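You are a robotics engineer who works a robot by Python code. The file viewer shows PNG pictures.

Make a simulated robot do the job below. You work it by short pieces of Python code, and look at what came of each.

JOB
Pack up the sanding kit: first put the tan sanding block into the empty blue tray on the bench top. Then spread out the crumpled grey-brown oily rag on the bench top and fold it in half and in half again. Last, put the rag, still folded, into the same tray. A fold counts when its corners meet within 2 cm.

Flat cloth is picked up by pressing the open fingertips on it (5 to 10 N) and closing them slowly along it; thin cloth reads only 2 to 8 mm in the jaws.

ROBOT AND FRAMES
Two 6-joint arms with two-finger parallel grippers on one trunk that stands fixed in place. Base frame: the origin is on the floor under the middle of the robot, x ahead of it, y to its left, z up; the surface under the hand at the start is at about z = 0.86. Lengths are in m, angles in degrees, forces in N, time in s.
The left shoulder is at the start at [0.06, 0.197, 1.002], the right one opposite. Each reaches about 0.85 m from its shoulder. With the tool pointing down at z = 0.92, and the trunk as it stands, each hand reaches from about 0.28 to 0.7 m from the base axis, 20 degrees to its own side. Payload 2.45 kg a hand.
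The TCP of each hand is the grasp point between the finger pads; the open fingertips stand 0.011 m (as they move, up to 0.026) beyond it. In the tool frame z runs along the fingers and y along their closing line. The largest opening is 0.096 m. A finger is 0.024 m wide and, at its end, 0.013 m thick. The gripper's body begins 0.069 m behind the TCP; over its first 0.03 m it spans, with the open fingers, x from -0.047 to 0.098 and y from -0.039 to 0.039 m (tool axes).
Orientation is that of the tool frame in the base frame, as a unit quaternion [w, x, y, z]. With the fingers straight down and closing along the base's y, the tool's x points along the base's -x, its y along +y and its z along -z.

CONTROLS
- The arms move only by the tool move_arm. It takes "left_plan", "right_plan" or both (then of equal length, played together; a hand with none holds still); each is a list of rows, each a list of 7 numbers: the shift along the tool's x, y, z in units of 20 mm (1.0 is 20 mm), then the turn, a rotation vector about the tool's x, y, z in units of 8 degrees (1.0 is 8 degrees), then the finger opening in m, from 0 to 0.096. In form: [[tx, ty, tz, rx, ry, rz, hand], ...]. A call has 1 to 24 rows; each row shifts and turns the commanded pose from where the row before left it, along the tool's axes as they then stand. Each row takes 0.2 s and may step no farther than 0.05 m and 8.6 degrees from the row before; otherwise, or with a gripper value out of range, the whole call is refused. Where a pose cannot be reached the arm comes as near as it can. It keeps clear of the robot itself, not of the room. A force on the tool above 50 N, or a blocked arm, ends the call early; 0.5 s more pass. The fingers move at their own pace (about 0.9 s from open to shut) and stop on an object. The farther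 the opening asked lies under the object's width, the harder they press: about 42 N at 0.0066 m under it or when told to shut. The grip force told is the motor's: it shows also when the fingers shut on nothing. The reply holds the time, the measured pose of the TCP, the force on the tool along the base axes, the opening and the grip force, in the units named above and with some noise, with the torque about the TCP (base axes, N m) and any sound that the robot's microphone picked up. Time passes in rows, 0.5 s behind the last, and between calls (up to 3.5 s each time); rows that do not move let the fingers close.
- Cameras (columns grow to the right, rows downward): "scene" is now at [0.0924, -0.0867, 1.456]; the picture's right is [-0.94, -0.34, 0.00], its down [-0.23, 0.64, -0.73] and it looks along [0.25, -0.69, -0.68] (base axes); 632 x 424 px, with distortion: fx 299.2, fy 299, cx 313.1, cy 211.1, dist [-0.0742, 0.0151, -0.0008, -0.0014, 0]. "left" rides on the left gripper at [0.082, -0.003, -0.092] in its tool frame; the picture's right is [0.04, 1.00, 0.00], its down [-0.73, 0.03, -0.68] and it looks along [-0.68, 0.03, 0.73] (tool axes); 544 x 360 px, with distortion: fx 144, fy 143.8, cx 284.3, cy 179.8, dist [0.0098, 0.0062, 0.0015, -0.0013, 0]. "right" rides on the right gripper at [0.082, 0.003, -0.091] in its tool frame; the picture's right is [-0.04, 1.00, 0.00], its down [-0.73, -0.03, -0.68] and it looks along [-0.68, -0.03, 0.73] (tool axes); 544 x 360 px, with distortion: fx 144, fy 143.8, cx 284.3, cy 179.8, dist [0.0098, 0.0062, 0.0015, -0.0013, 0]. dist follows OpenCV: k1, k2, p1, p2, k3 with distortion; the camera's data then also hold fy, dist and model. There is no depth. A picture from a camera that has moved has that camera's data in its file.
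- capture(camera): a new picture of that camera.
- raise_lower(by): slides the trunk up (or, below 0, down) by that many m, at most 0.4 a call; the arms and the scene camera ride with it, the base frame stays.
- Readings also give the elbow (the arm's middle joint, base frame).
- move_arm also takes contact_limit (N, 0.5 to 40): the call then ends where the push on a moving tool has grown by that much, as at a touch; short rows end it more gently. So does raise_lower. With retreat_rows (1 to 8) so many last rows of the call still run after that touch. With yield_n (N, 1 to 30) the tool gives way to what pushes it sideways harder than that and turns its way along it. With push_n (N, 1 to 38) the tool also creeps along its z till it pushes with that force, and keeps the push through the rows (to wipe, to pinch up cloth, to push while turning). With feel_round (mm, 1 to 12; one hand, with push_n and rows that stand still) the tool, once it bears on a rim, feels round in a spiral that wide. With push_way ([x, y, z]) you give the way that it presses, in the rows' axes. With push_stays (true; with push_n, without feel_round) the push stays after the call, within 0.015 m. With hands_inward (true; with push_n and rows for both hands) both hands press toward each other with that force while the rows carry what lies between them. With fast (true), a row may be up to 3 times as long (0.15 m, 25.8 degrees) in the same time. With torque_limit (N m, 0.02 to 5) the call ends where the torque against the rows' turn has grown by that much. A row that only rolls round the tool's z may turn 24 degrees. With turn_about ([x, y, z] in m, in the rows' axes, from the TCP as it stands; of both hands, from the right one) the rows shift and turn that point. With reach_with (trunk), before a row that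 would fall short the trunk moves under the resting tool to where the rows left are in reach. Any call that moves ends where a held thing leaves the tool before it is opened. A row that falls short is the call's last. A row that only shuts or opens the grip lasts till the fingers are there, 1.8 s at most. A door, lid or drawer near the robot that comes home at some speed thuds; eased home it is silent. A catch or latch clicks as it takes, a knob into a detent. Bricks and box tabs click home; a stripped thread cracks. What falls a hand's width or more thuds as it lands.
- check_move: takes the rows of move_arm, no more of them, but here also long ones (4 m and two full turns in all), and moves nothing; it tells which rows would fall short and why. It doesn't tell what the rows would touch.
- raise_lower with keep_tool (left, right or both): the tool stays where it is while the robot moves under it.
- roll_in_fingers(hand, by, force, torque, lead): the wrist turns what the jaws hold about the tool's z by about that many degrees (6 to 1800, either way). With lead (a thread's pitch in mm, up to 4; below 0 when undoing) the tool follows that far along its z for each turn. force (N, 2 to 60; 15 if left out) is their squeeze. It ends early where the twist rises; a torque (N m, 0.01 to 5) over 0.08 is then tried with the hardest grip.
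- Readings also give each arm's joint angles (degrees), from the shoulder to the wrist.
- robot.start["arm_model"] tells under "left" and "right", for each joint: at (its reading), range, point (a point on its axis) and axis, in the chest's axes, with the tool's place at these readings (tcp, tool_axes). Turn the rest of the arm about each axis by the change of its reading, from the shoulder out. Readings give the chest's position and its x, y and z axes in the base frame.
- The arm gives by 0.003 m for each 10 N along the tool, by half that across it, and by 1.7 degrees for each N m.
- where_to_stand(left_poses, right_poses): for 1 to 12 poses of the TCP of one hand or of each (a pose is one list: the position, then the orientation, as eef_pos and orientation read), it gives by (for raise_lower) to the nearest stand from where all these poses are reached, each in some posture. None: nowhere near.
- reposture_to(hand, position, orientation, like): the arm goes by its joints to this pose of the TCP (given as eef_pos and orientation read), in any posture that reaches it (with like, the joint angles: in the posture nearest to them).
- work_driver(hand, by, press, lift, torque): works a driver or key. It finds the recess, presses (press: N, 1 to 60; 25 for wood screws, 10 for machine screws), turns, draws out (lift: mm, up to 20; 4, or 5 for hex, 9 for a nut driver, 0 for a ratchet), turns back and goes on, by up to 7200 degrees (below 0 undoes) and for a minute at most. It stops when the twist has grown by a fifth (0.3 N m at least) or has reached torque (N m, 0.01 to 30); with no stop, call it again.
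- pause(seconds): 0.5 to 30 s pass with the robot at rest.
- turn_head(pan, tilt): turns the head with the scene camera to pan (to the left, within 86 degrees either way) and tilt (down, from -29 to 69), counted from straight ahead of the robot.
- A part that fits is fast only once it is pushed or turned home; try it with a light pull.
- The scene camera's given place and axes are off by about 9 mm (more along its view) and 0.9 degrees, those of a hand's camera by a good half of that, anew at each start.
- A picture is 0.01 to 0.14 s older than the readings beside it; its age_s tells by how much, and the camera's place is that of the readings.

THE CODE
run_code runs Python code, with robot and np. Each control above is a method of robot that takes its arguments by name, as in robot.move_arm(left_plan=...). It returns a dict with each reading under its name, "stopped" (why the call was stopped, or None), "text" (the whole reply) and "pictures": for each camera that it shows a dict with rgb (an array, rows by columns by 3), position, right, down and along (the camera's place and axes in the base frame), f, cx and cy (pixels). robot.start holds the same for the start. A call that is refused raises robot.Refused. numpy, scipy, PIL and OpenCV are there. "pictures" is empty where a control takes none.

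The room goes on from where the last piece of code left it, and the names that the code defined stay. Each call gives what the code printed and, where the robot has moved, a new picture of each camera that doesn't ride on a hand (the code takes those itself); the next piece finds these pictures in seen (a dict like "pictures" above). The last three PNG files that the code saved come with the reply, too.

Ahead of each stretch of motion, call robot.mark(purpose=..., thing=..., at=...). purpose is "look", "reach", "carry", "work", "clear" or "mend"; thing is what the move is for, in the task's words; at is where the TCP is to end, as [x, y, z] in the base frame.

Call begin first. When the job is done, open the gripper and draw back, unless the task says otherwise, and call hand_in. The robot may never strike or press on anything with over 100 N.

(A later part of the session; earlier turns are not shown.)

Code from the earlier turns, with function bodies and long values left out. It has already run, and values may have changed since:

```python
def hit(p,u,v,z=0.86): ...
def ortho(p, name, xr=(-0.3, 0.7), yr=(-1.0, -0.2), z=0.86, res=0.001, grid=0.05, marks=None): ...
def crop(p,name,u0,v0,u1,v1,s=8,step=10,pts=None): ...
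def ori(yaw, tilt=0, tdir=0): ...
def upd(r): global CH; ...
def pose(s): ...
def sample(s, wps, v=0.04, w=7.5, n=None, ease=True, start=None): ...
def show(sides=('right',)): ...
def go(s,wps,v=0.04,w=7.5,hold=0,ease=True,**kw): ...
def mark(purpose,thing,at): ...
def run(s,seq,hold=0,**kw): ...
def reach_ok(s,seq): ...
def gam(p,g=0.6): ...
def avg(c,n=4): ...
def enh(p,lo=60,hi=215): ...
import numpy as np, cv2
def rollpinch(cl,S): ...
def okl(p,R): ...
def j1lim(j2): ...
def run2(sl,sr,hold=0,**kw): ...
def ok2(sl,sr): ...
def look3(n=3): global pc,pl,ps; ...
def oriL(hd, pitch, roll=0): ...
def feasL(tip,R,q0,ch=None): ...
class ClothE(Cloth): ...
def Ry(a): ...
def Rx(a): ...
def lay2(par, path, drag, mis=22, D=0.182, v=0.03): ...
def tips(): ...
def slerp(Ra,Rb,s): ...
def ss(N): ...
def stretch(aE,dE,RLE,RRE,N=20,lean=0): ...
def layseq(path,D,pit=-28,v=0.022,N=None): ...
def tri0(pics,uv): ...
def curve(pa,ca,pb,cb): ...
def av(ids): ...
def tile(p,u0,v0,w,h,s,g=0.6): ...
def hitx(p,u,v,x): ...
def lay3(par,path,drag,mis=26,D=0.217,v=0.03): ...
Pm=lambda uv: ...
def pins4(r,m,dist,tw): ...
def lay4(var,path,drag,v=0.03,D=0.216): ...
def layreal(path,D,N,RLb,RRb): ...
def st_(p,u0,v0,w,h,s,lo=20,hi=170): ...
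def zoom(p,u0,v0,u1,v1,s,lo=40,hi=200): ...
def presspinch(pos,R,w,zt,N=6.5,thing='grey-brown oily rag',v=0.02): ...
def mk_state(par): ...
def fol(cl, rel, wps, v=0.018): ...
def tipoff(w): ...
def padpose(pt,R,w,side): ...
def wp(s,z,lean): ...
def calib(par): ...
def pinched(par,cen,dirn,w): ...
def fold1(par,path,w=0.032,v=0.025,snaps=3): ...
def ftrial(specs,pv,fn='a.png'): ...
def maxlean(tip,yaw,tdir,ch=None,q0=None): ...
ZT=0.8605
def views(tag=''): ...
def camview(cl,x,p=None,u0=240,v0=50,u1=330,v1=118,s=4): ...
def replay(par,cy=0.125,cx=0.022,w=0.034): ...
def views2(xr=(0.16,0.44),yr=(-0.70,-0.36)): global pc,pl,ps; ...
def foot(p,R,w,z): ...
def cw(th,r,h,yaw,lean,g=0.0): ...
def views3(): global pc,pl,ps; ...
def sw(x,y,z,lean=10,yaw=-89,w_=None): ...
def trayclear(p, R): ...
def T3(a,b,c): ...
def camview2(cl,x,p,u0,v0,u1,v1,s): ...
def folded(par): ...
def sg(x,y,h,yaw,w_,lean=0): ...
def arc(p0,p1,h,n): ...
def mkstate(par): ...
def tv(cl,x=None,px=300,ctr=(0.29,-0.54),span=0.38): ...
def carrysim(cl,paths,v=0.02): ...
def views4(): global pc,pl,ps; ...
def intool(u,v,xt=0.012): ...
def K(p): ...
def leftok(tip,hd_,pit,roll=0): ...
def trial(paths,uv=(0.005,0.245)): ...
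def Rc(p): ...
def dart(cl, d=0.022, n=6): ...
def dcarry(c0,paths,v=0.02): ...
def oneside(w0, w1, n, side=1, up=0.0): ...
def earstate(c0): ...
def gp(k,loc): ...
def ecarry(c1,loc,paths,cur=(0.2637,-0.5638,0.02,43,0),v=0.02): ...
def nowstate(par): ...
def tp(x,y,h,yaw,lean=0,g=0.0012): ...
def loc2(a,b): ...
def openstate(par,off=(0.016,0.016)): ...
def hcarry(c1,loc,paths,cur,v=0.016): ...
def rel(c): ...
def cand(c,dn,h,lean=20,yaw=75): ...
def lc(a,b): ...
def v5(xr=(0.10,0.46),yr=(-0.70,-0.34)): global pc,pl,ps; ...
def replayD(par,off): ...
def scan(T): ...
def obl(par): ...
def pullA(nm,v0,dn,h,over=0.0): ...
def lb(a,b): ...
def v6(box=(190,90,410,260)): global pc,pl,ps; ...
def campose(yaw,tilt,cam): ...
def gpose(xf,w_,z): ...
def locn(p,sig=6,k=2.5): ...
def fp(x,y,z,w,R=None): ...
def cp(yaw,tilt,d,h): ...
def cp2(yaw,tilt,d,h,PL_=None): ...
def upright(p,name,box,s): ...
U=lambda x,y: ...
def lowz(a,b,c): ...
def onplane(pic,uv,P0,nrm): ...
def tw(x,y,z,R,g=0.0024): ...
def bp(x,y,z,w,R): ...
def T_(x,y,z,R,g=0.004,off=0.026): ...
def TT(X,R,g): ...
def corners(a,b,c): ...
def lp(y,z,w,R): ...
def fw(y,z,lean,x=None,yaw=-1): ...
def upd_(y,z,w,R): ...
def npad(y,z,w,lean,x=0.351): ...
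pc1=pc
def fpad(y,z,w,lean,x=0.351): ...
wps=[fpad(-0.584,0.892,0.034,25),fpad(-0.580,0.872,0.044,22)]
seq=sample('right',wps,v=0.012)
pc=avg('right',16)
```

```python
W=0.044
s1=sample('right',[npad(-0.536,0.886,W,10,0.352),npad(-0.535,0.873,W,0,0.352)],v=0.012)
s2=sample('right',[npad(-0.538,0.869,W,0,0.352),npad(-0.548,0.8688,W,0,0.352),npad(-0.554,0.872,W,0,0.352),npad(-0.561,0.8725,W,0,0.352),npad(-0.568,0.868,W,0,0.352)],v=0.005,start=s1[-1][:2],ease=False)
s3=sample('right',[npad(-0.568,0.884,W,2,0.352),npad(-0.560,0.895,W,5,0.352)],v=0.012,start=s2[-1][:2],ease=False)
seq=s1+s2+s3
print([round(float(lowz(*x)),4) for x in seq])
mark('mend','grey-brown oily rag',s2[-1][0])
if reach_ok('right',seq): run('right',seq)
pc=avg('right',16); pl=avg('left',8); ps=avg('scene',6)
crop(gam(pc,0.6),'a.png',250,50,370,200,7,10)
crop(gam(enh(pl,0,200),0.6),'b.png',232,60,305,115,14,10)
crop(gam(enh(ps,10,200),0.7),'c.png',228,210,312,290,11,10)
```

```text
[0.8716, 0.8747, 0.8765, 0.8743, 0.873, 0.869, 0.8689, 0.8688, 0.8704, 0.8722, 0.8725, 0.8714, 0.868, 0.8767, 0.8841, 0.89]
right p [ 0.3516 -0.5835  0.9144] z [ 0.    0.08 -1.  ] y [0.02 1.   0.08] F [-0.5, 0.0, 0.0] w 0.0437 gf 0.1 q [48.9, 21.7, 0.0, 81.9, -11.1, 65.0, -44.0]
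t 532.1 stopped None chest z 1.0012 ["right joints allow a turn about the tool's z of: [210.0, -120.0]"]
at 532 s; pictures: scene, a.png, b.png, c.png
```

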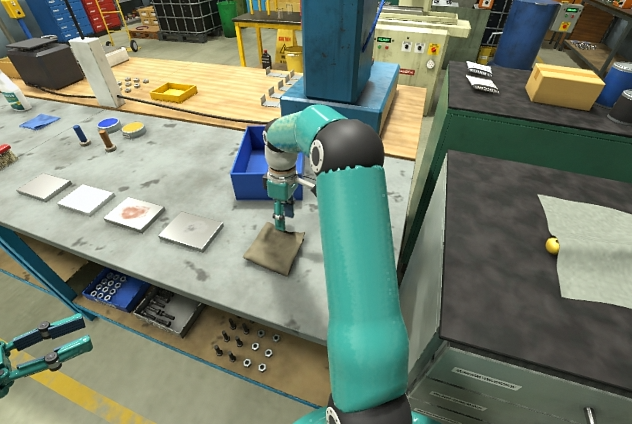

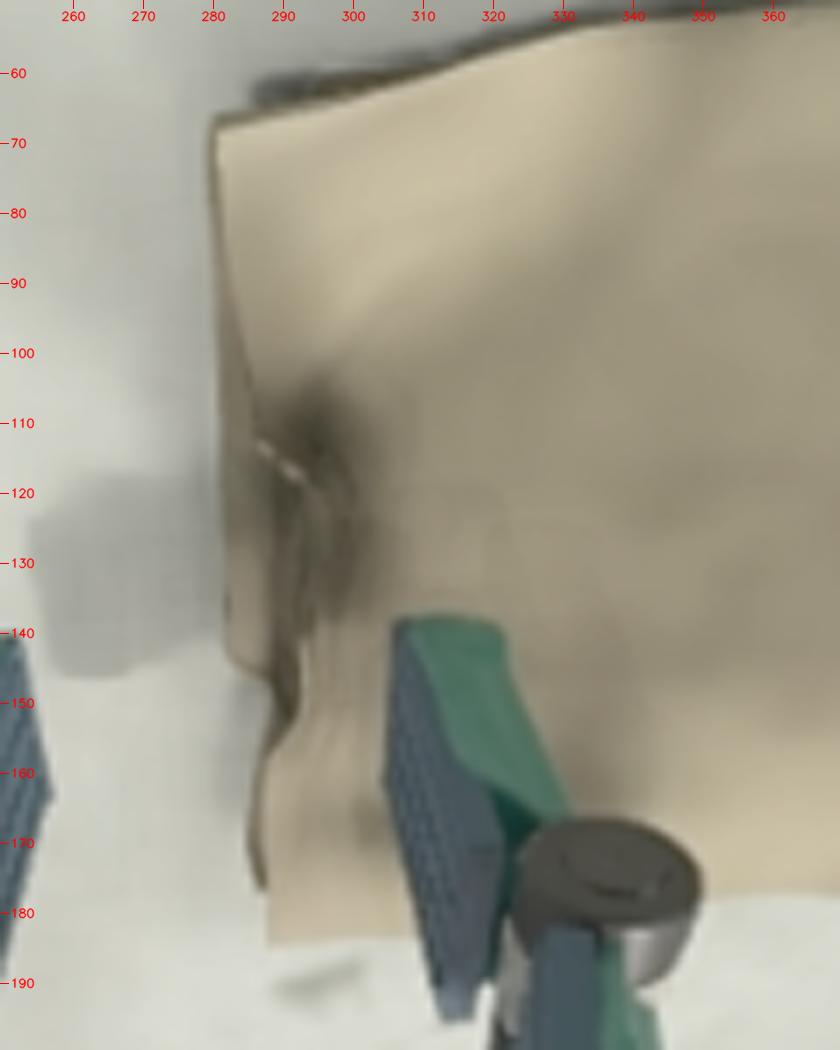

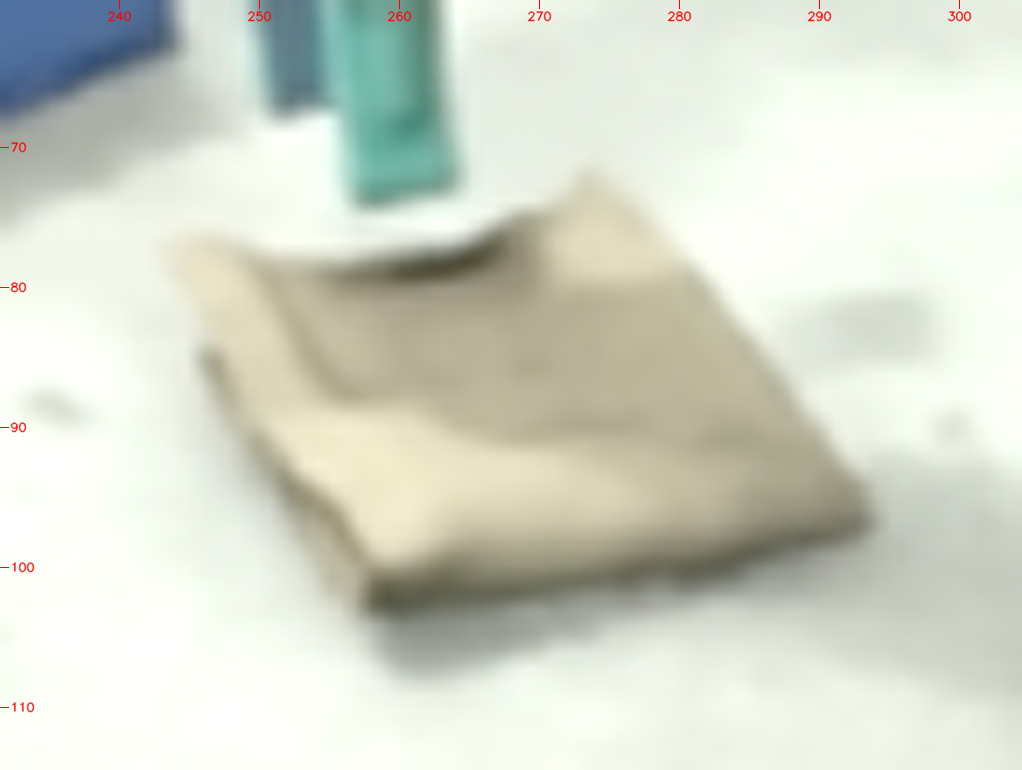

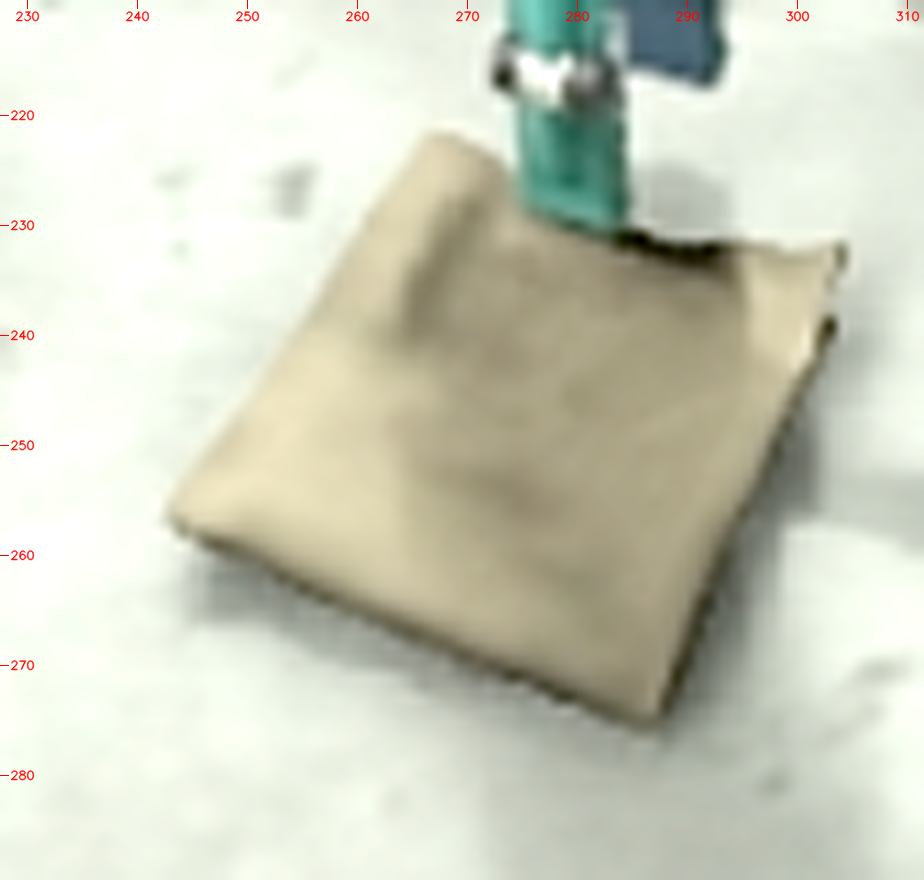

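```python
pc1=pc
print('C',T3((288,184),(266.5,221.3),(243,76.5)))
print('K1',T3((280,66.5),(304,232),(273.7,71.5)))
print('B',hit(pl,245.8,84.3,0.864).round(4),'K2',T3((286,62),(303,239),None))
print('J',T3(None,(242.7,256),(257.5,101)),T3(None,(287,276),(294,96.5)))
wps=[fpad(-0.592,0.872,0.046,3,0.345)]
seq=sample('right',wps,v=0.012)
mark('mend','grey-brown oily rag',fpad(-0.565,0.876,0.003,30,0.345)[0])
if reach_ok('right',seq): run('right',seq)
pc=avg('right',16)
crop(gam(pc,0.6),'a.png',240,50,360,200,7,10)
crop(gam(pc1,0.6),'b.png',240,50,360,200,7,10)
```

```text
C ([0.403, -0.575, 0.881], np.float64(0.0035))
K1 ([0.296, -0.575, 0.877], np.float64(0.0035))
B [ 0.4027 -0.5694  0.864 ] K2 ([0.296, -0.568, 0.853], np.float64(0.0013))
J ([0.408, -0.453, 0.876], np.float64(0.0013)) ([0.29, -0.445, 0.863], np.float64(0.0031))
right p [ 0.3444 -0.5686  0.8966] z [-0.    0.05 -1.  ] y [0.02 1.   0.05] F [0.5, 0.1, 0.0] w 0.0454 gf 0.1 q [48.4, 20.0, 0.0, 89.4, -13.2, 58.4, -41.7]
t 533.8 stopped None chest z 1.0012 ["right joints allow a turn about the tool's z of: [210.0, -130.0]"]
at 534 s; pictures: scene, a.png, b.png
```

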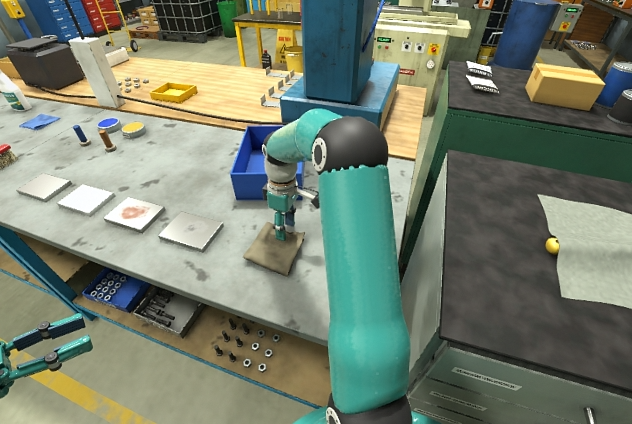

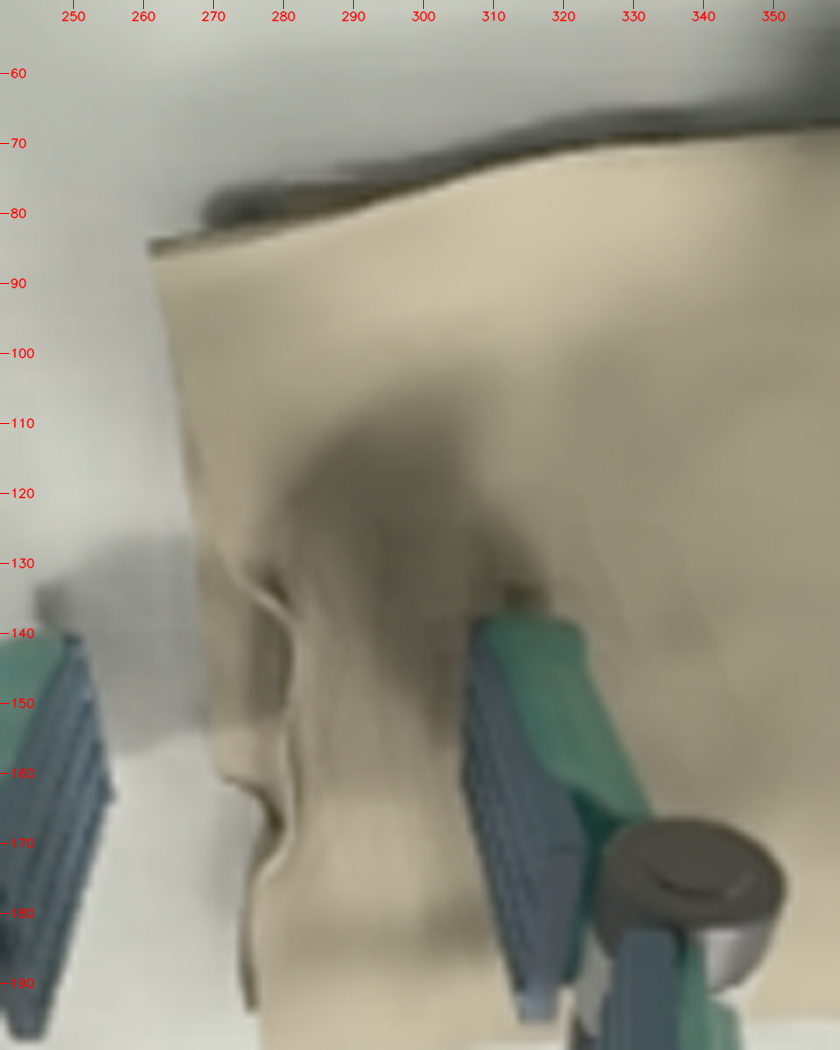

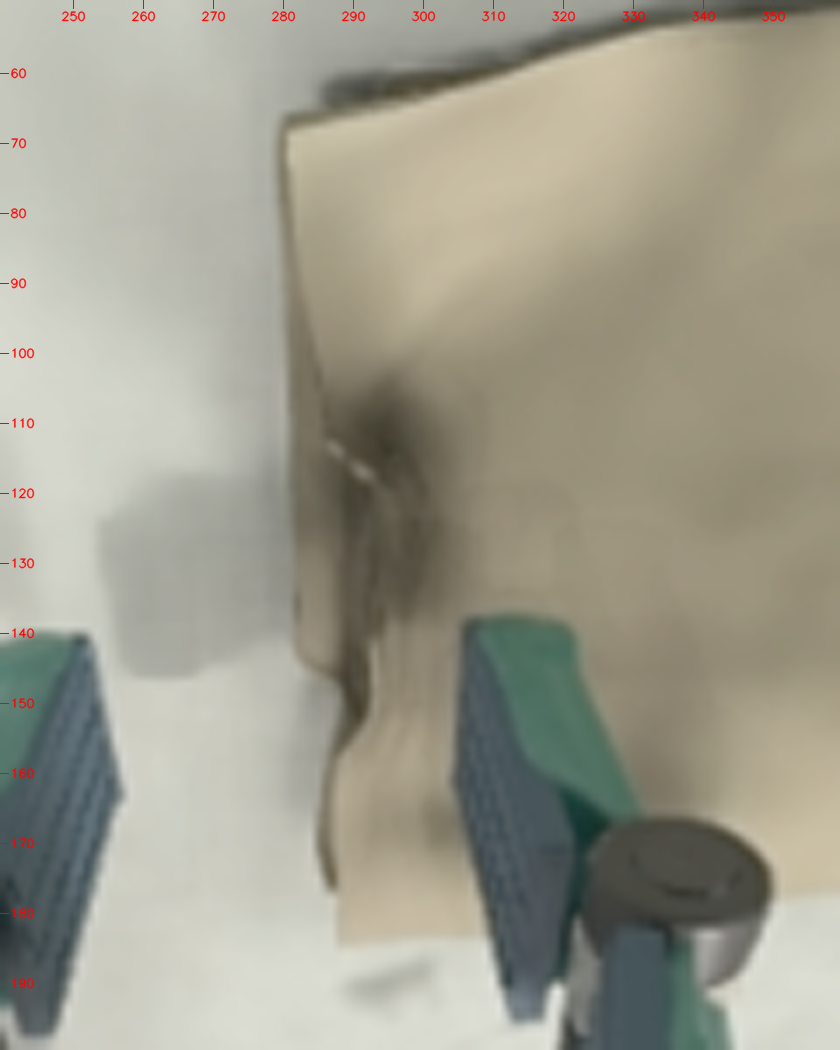

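```python
for nm,a,b in [('inner kink',(270.5,160.3),(282.5,143.7)),('lip1',(273.5,133),(286,112.5)),('lip2',(281,140),(293.5,120)),('lip3',(280,170),(292,151)),('D',(275.7,194),(287,177)),('K1',(261,85),(280,67))]:
    X,e=tri0([pc,pc1],[a,b]); print(nm,X.round(4),round(e,4))
print([hit(pc,269,145,z).round(4) for z in (0.866,0.87)], hit(pc,275,77,0.859).round(4))
```

```text
inner kink [ 0.358  -0.5771  0.8669] 0.0001
lip1 [ 0.3255 -0.5719  0.8775] 0.0013
lip2 [ 0.3311 -0.5664  0.8793] 0.0009
lip3 [ 0.3594 -0.569   0.8809] 0.0004
D [ 0.394  -0.5756  0.8781] 0.0001
K1 [ 0.2954 -0.5753  0.8787] 0.0003
[array([ 0.3424, -0.5765,  0.866 ]), array([ 0.3402, -0.5762,  0.87  ])] [ 0.2947 -0.5664  0.859 ]
at 534 s; pictures: none, as the robot has not moved
```

```python
X_=0.345
wps=[fpad(-0.585,0.8632,0.047,8,X_),fpad(-0.579,0.8622,0.042,9,X_),fpad(-0.5735,0.8626,0.037,11,X_),fpad(-0.569,0.867,0.031,17,X_),fpad(-0.5635,0.8715,0.024,25,X_)]
seq=sample('right',wps,v=0.005,w=4)
print(len(seq),[round(float(lowz(*x)),4) for x in seq])
if reach_ok('right',seq): run('right',seq)
pc=avg('right',16); pl=avg('left',8)
crop(gam(pc,0.6),'a.png',230,60,340,205,7,10)
crop(gam(enh(pl,0,200),0.6),'b.png',232,60,305,115,14,10)
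```

```text
8 [0.8671, 0.8619, 0.86, 0.8612, 0.8634, 0.8648, 0.8657, 0.866]
right p [ 0.3457 -0.5654  0.8993] z [ 0.01  0.43 -0.9 ] y [0.01 0.9  0.43] F [-0.2, 0.1, -0.4] w 0.0234 gf 0.0 q [54.6, 31.1, 0.0, 69.2, 3.4, 83.6, -54.2]
t 535.9 stopped None chest z 1.0012 ["right joints allow a turn about the tool's z of: [220.0, -110.0]"]
at 536 s; pictures: scene, a.png, b.png
```

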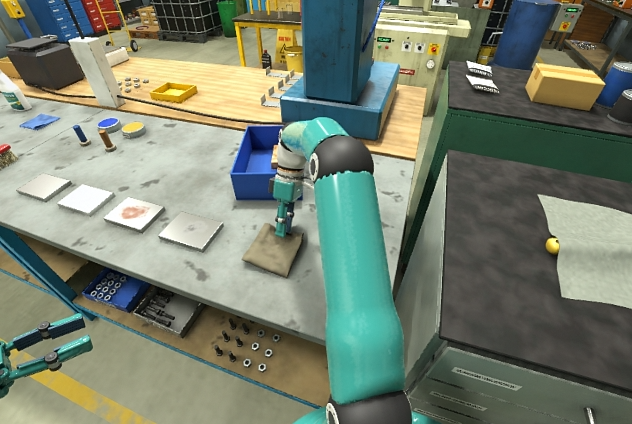

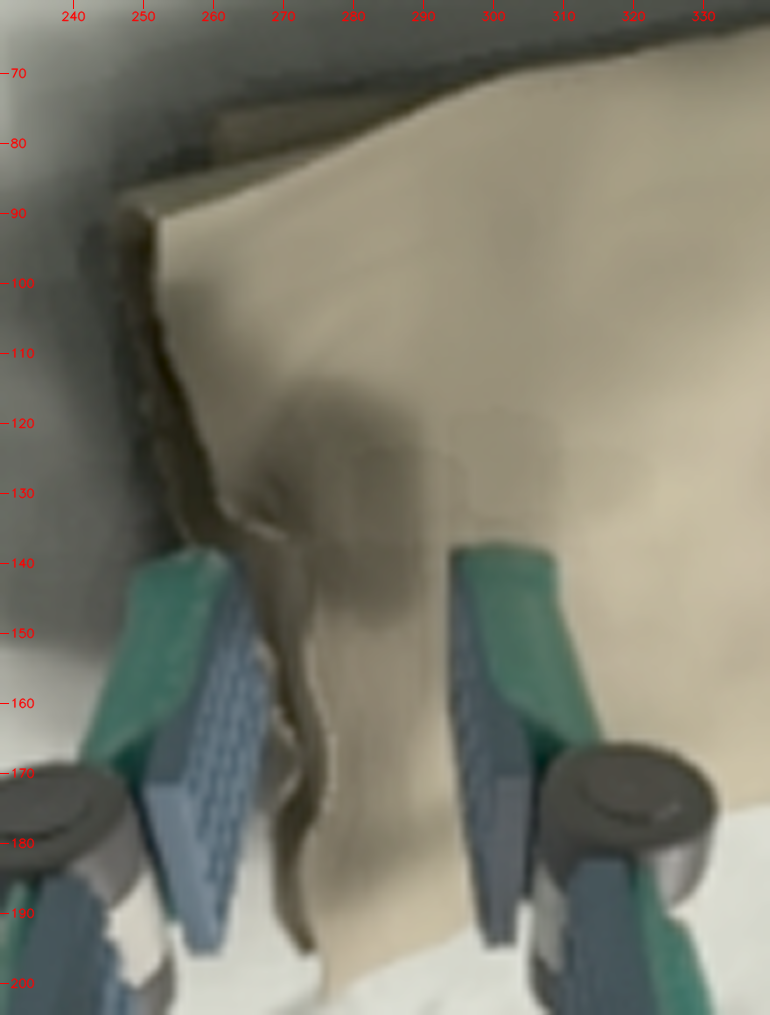

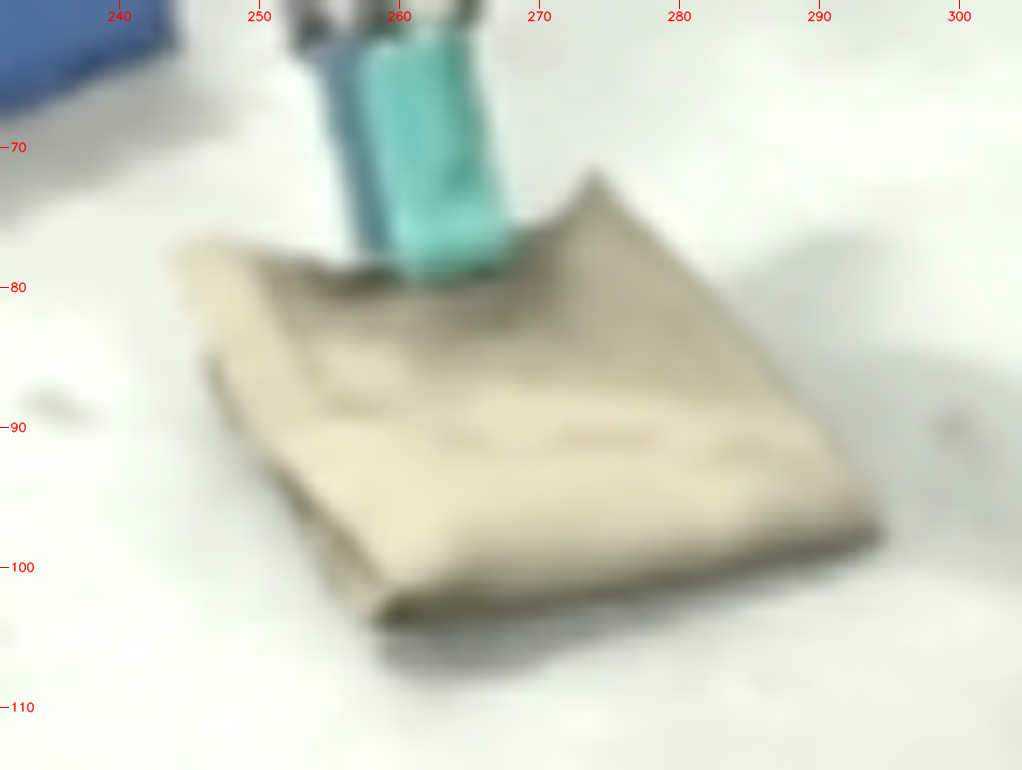

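```python
p,R=pose('right'); W=0.06
G0=np.array([0.3565,-0.515]); R1=ori(-138)
wps=[(p+np.array([0,-0.003,0.018]),ori(-4,22,89),0.026),(np.array([0.35,-0.545,0.955]),ori(-60,8,89),0.04),(np.r_[G0,0.945],R1,W)]
seq=sample('right',wps,v=0.03,w=8.2)
mark('reach','grey-brown oily rag',np.r_[G0,0.89])
print(len(seq))
if reach_ok('right',seq): run('right',seq)
pc=avg('right',16); ps=avg('scene',6); pl=avg('left',8)
crop(gam(pc,0.7),'a.png',160,20,400,200,4,20)
ortho(gam(pc,0.7),'b.png',xr=(0.26,0.44),yr=(-0.60,-0.42),z=0.872,res=0.0002,grid=0.01)
```

```text
19
right p [ 0.357  -0.5135  0.9444] z [ 0. -0. -1.] y [ 0.67 -0.75  0.  ] F [-0.2, 0.3, 0.3] w 0.06 gf 0.1 q [39.0, 11.0, 0.0, 97.5, -18.1, 59.5, 106.7]
t 540.2 stopped None chest z 1.0012 ["right joints allow a turn about the tool's z of: [60.0, -280.0]"]
at 540 s; pictures: scene, a.png, b.png
```

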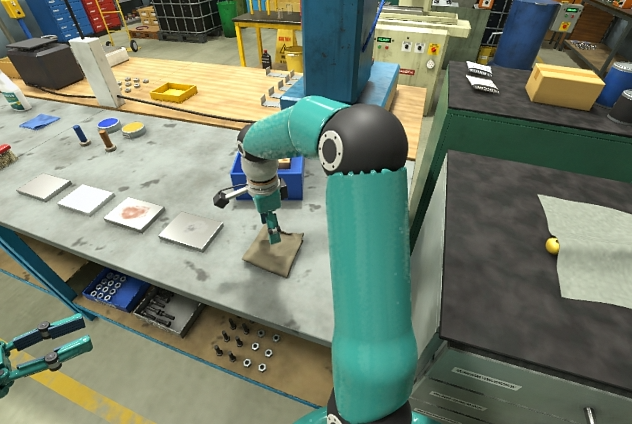

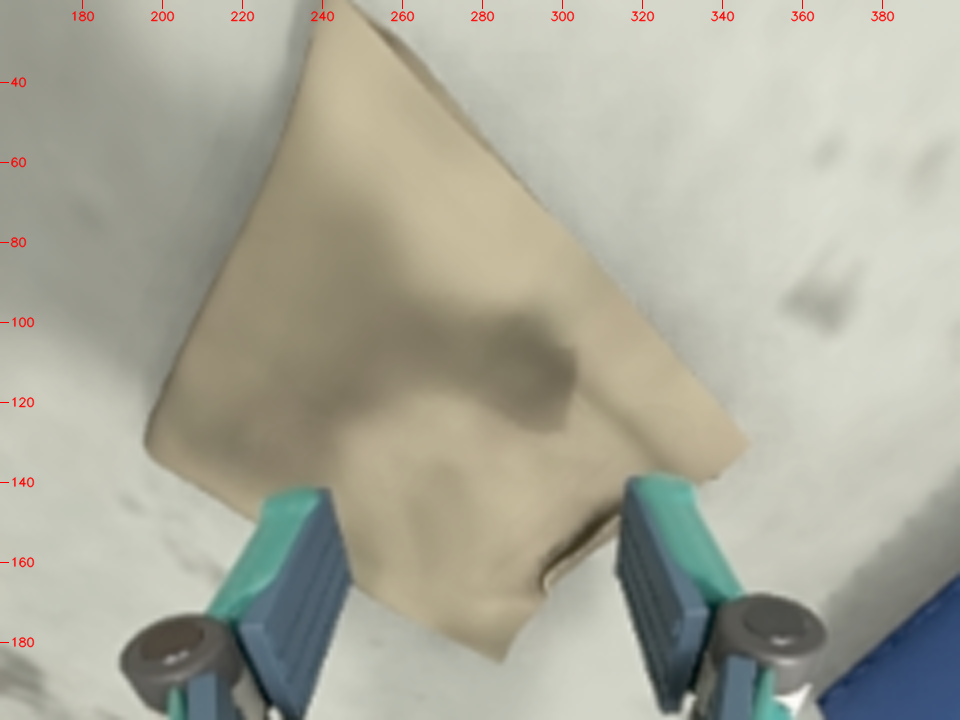

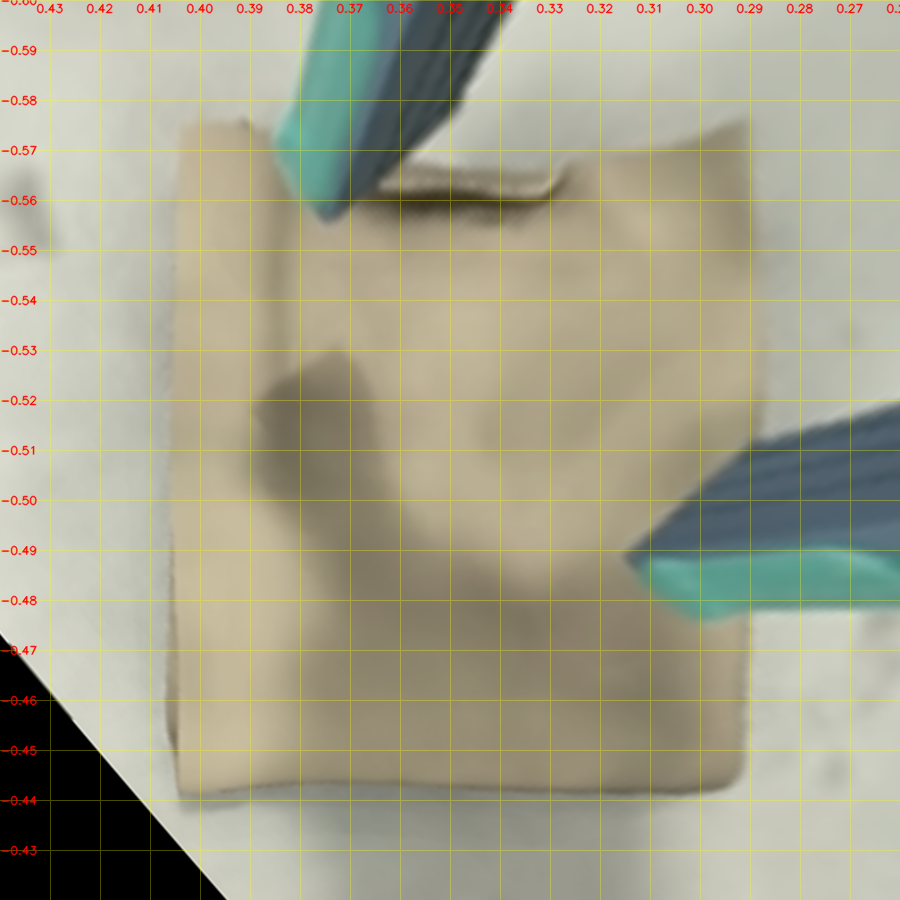

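```python
G0=np.array([0.3620,-0.5205]); zt=ZT+0.009+tipoff(W)
mark('reach','grey-brown oily rag',np.r_[G0,zt])
go('right',[(np.r_[G0,zt+0.016],R1,W),(np.r_[G0,zt],R1,W)],v=0.015)
r=upd(robot.move_arm(right_plan=[[0,0,0,0,0,0,W]]*5,push_n=4.0)); show()
p,R=pose('right'); print('tip z',p[2]-tipoff(W))
pc=avg('right',12); pl=avg('left',8)
crop(gam(pc,0.7),'a.png',170,40,400,220,4,20)
crop(gam(enh(pl,0,200),0.6),'b.png',232,60,305,115,14,10)
```

```text
right p [ 0.3614 -0.523   0.8907] z [ 0. -0. -1.] y [ 0.67 -0.74  0.  ] F [0.3, 0.0, 0.2] w 0.06 gf 0.1 q [41.6, 16.7, 0.0, 99.5, -19.1, 51.5, 106.7]
t 541.7 stopped None chest z 1.0012 ["right joints allow a turn about the tool's z of: [60.0, -280.0]"]
right p [ 0.3616 -0.5217  0.8879] z [ 0. -0. -1.] y [ 0.67 -0.74  0.01] F [0.2, 0.1, 3.4] w 0.06 gf 0.1 q [41.7, 16.9, 0.0, 99.9, -19.3, 50.7, 106.9]
t 542.9 stopped None chest z 1.0012 ["right joints allow a turn about the tool's z of: [60.0, -280.0]"]
tip z 0.8666714285714285
at 543 s; pictures: scene, a.png, b.png
```

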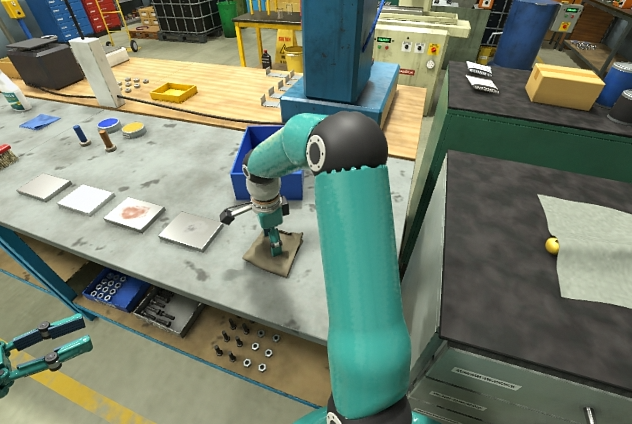

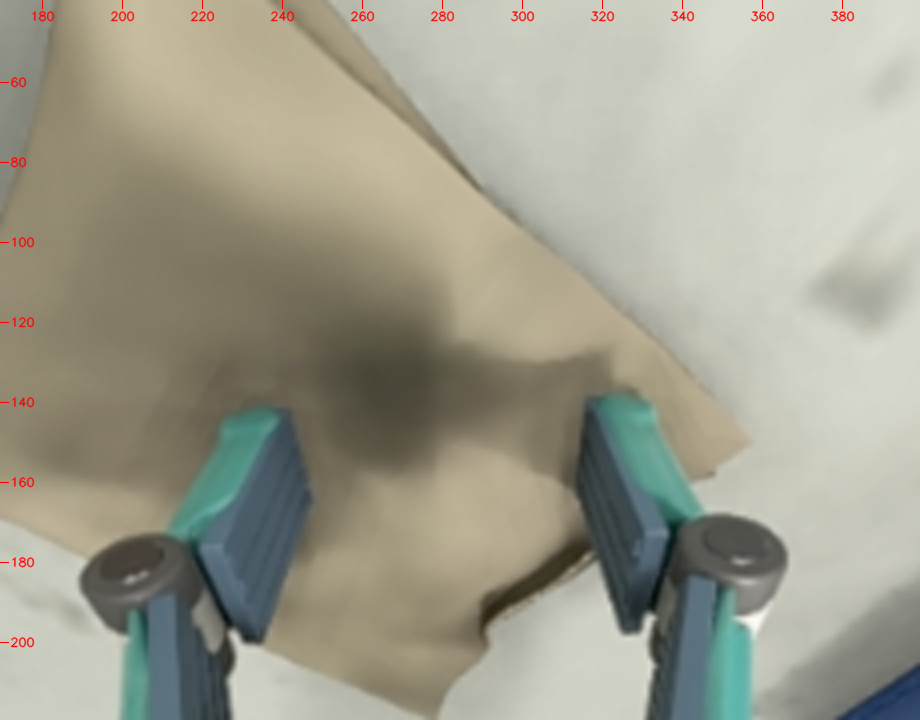

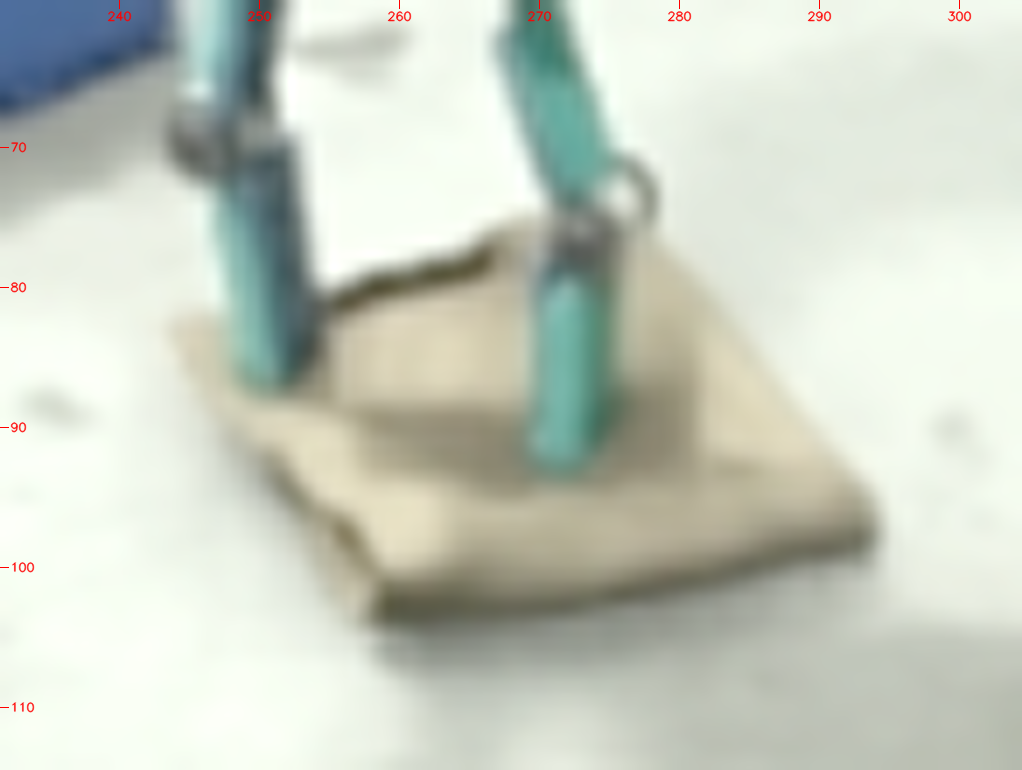

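```python
p,R=pose('right')
G1=np.array([0.362,-0.3765])
wps=[(np.r_[0.362,-0.475,p[2]],ori(-68),W),(np.r_[0.362,-0.420,p[2]],ori(0),W),(np.r_[G1,p[2]],ori(42),W)]
seq=sample('right',wps,v=0.02,w=8.2)
print(len(seq))
mark('work','grey-brown oily rag',seq[-1][0])
if reach_ok('right',seq): run('right',seq,push_n=4.0)
pc=avg('right',12); pl=avg('left',8); ps=avg('scene',6)
crop(gam(pc,0.7),'a.png',170,20,420,220,4,20)
crop(gam(enh(pl,0,200),0.7),'b.png',245,90,320,150,13,10)
ortho(ps,'c.png',xr=(0.26,0.48),yr=(-0.49,-0.29),z=0.860,res=0.00025,grid=0.02)
```

```text
24
right p [ 0.3616 -0.3785  0.8866] z [-0.01 -0.   -1.  ] y [-0.67  0.75  0.  ] F [-0.5, -0.9, 5.2] w 0.06 gf 1.0 q [23.7, 9.9, 0.0, 121.2, -26.9, 44.1, -46.9]
t 548.1 stopped None chest z 1.0012 ["right joints allow a turn about the tool's z of: [220.0, -120.0]"]
at 548 s; pictures: scene, a.png, b.png, c.png
```

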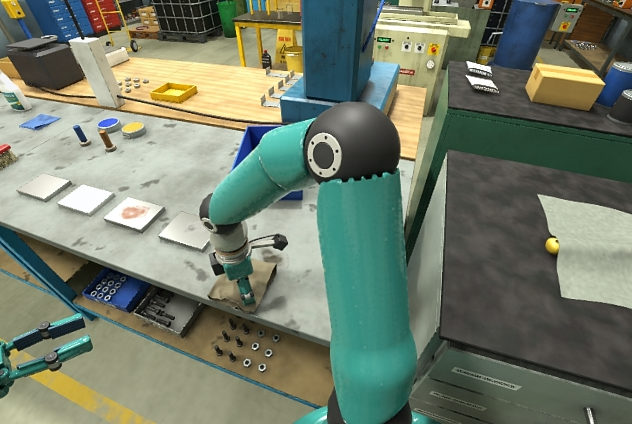

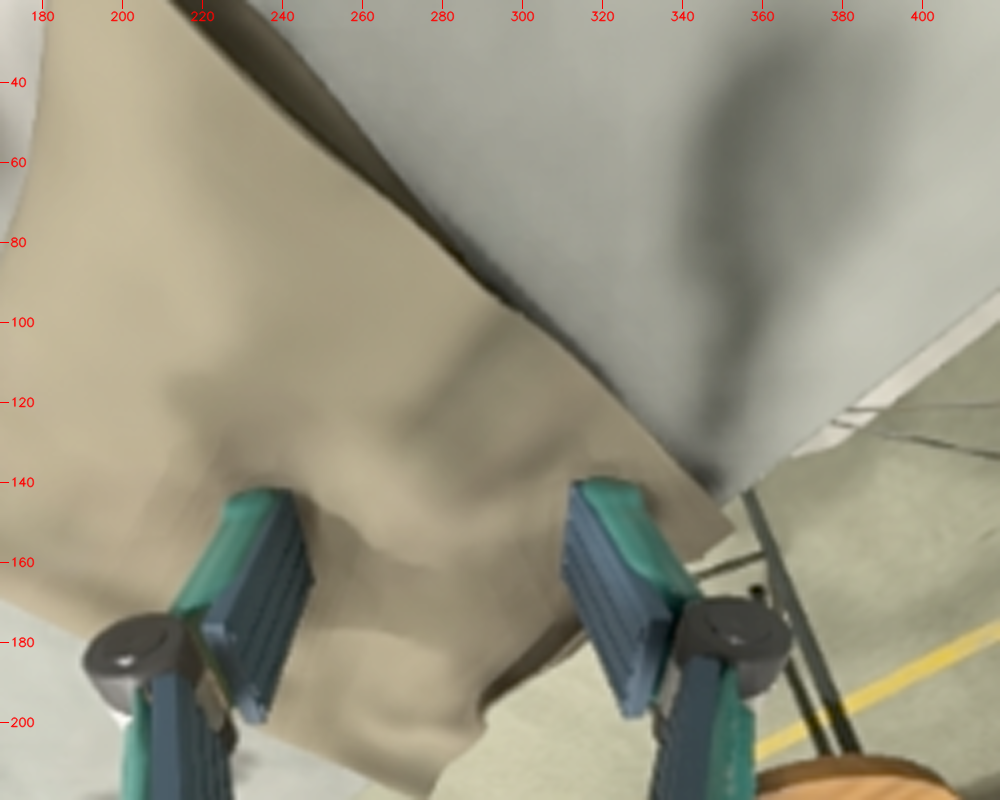

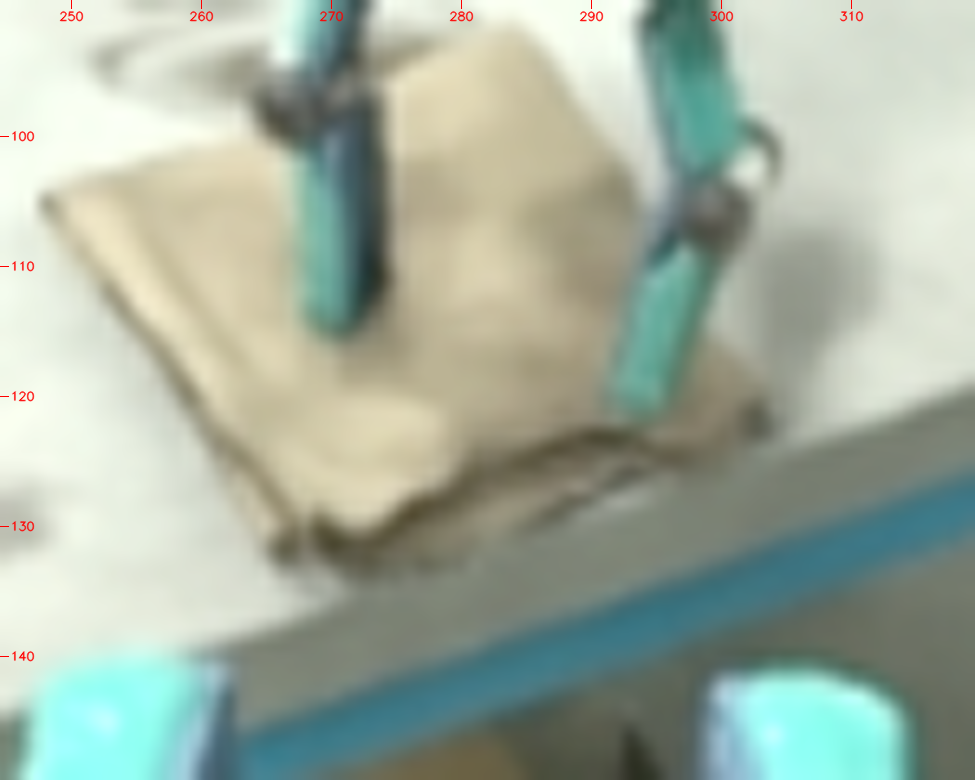

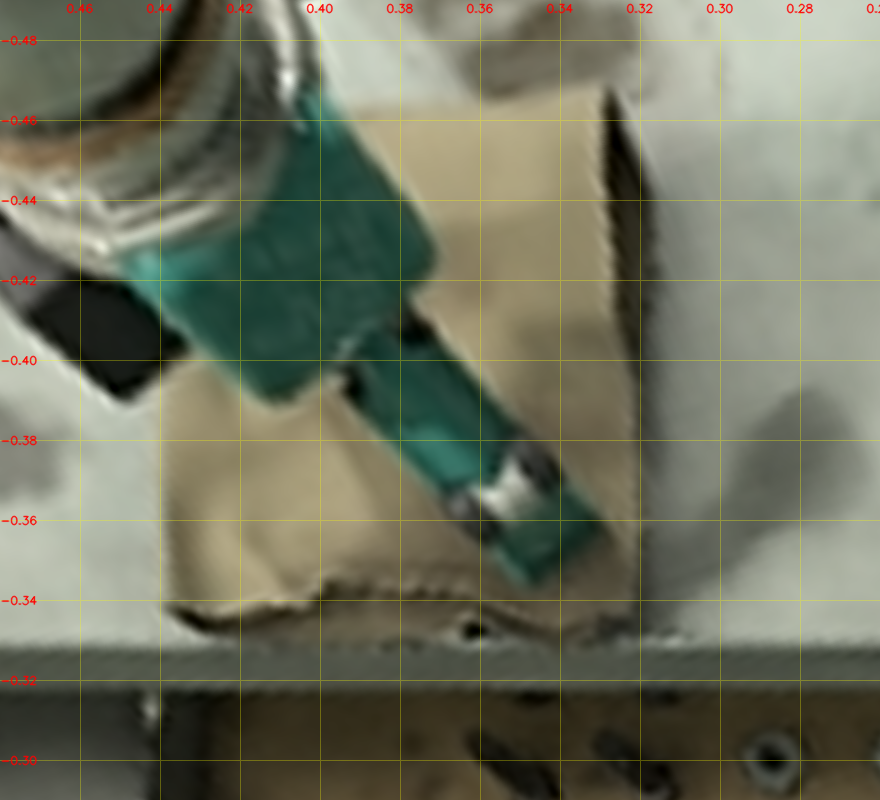

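```python
p,R=pose('right')
tgt=p+np.array([0,0.0095,0]); mark('work','grey-brown oily rag',tgt)
run('right',sample('right',[(tgt,R,W)],v=0.005),push_n=4.0)
XS=0.378; RS2=ori(0,62,-90)
p,R=pose('right')
wps=[(p+np.array([0,0.002,0.02]),ori(40),W),TT([0.368,-0.335,0.925],ori(20,22,-90),0.055),TT([0.375,-0.295,0.905],ori(3,48,-90),0.05),lp(-0.292,0.842,0.05,RS2)]
seq=sample('right',wps,v=0.025,w=8)
for s_ in seq: 
    cc=corners(*s_); k=cc[:,2].argmin(); print(cc[k,1:].round(3),end=' ')
mark('reach','grey-brown oily rag',lp(-0.327,0.861,0.003,RS2)[0])
if reach_ok('right',seq): run('right',seq)
pc=avg('right',20); pl=avg('left',12)
crop(gam(pc,0.6),'a.png',200,30,330,200,6,10)
crop(gam(enh(pl,0,200),0.7),'b.png',245,90,320,150,13,10)
```

```text
right p [ 0.3623 -0.3662  0.8873] z [-0.01 -0.   -1.  ] y [-0.67  0.75  0.  ] F [0.5, -1.4, 4.4] w 0.0605 gf 0.8 q [22.2, 9.7, 0.0, 122.4, -27.4, 43.8, -44.8]
t 549.4 stopped None chest z 1.0012 ["right joints allow a turn about the tool's z of: [210.0, -120.0]"]
[-0.398  0.88 ] [-0.328  0.894] [-0.32   0.904] [-0.31  0.91] [-0.301  0.911] [-0.291  0.906] [-0.28   0.899] [-0.271  0.889] [-0.269  0.878] [-0.275  0.859] [-0.282  0.839] [-0.286  0.831] right p [ 0.376  -0.2843  0.8731] z [ 0.01 -0.88 -0.47] y [-0.    0.47 -0.88] F [-0.7, 0.8, -0.2] w 0.0496 gf 0.0 q [-16.7, 43.6, 0.0, 128.9, -72.8, 84.3, 83.0]
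t 552.3 stopped None chest z 1.0012 ["right joints allow a turn about the tool's z of: [90.0, -250.0]"]
at 552 s; pictures: scene, a.png, b.png
```

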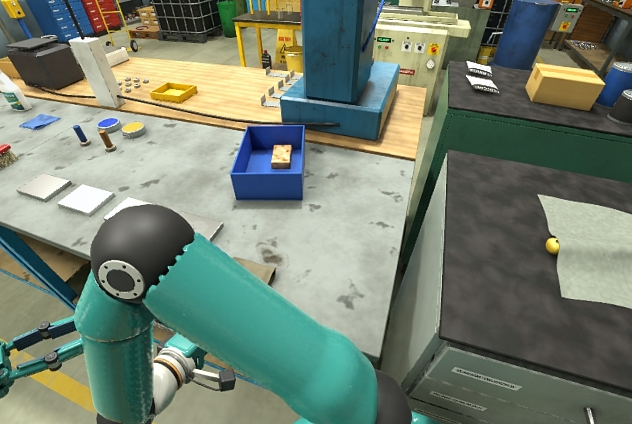

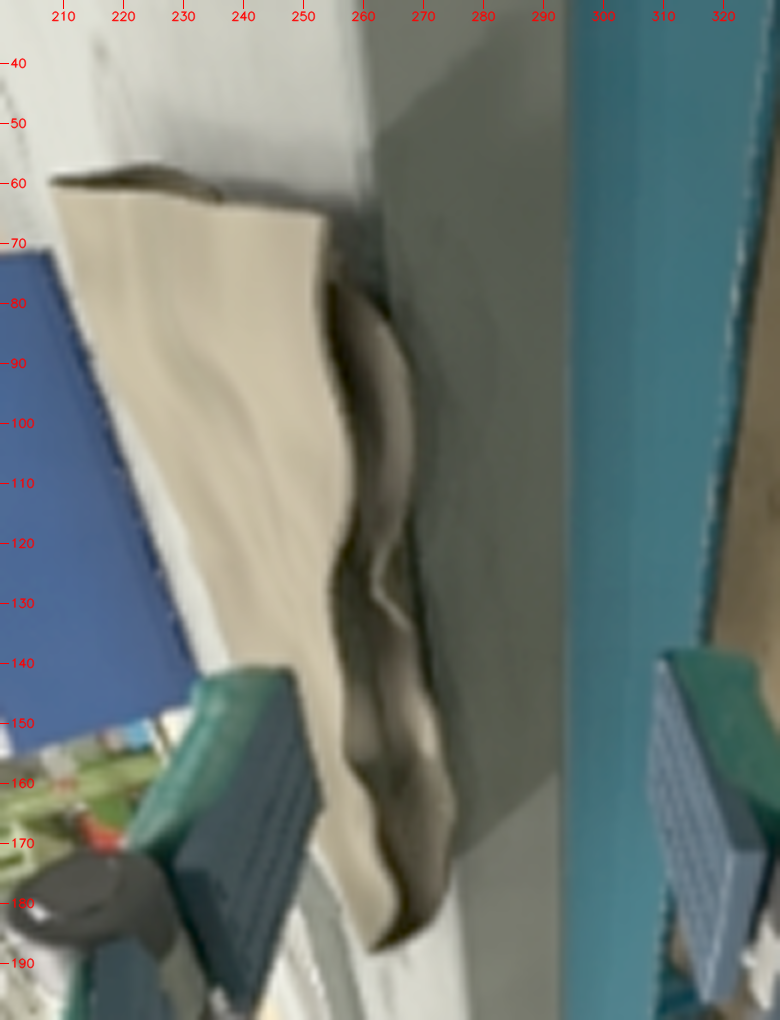

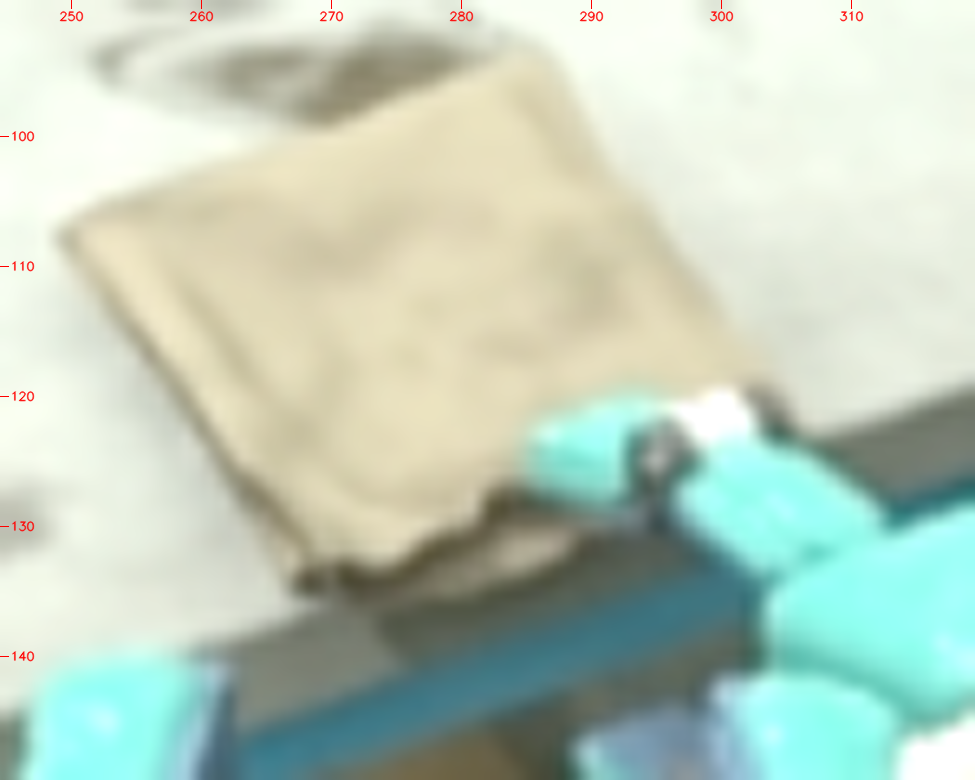

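```python
pE=avg('right',40)
crop(gam(enh(pE,20,150),0.7),'a.png',225,45,285,105,16,5)
crop(locn(pE,3,3),'b.png',225,45,285,105,16,5)
pl=avg('left',24); crop(gam(enh(pl,0,200),0.7),'c.png',290,110,315,130,36,2)
print(np.array(pE['position']).round(4))
for uv in [(254,65),(255,75),(260,67)]:
    print(uv,[hit(pE,*uv,z)[:2].round(4).tolist() for z in (0.861,0.867,0.873,0.879)])
```

```text
[ 0.3099 -0.2049  0.9077]
(254, 65) [[0.3201, -0.3403], [0.3188, -0.3229], [0.3175, -0.3055], [0.3162, -0.2881]]
(255, 75) [[0.3263, -0.3414], [0.3242, -0.3239], [0.3221, -0.3063], [0.32, -0.2888]]
(260, 67) [[0.3205, -0.328], [0.3192, -0.3122], [0.3178, -0.2964], [0.3164, -0.2805]]
at 552 s; pictures: a.png, b.png, c.png
```

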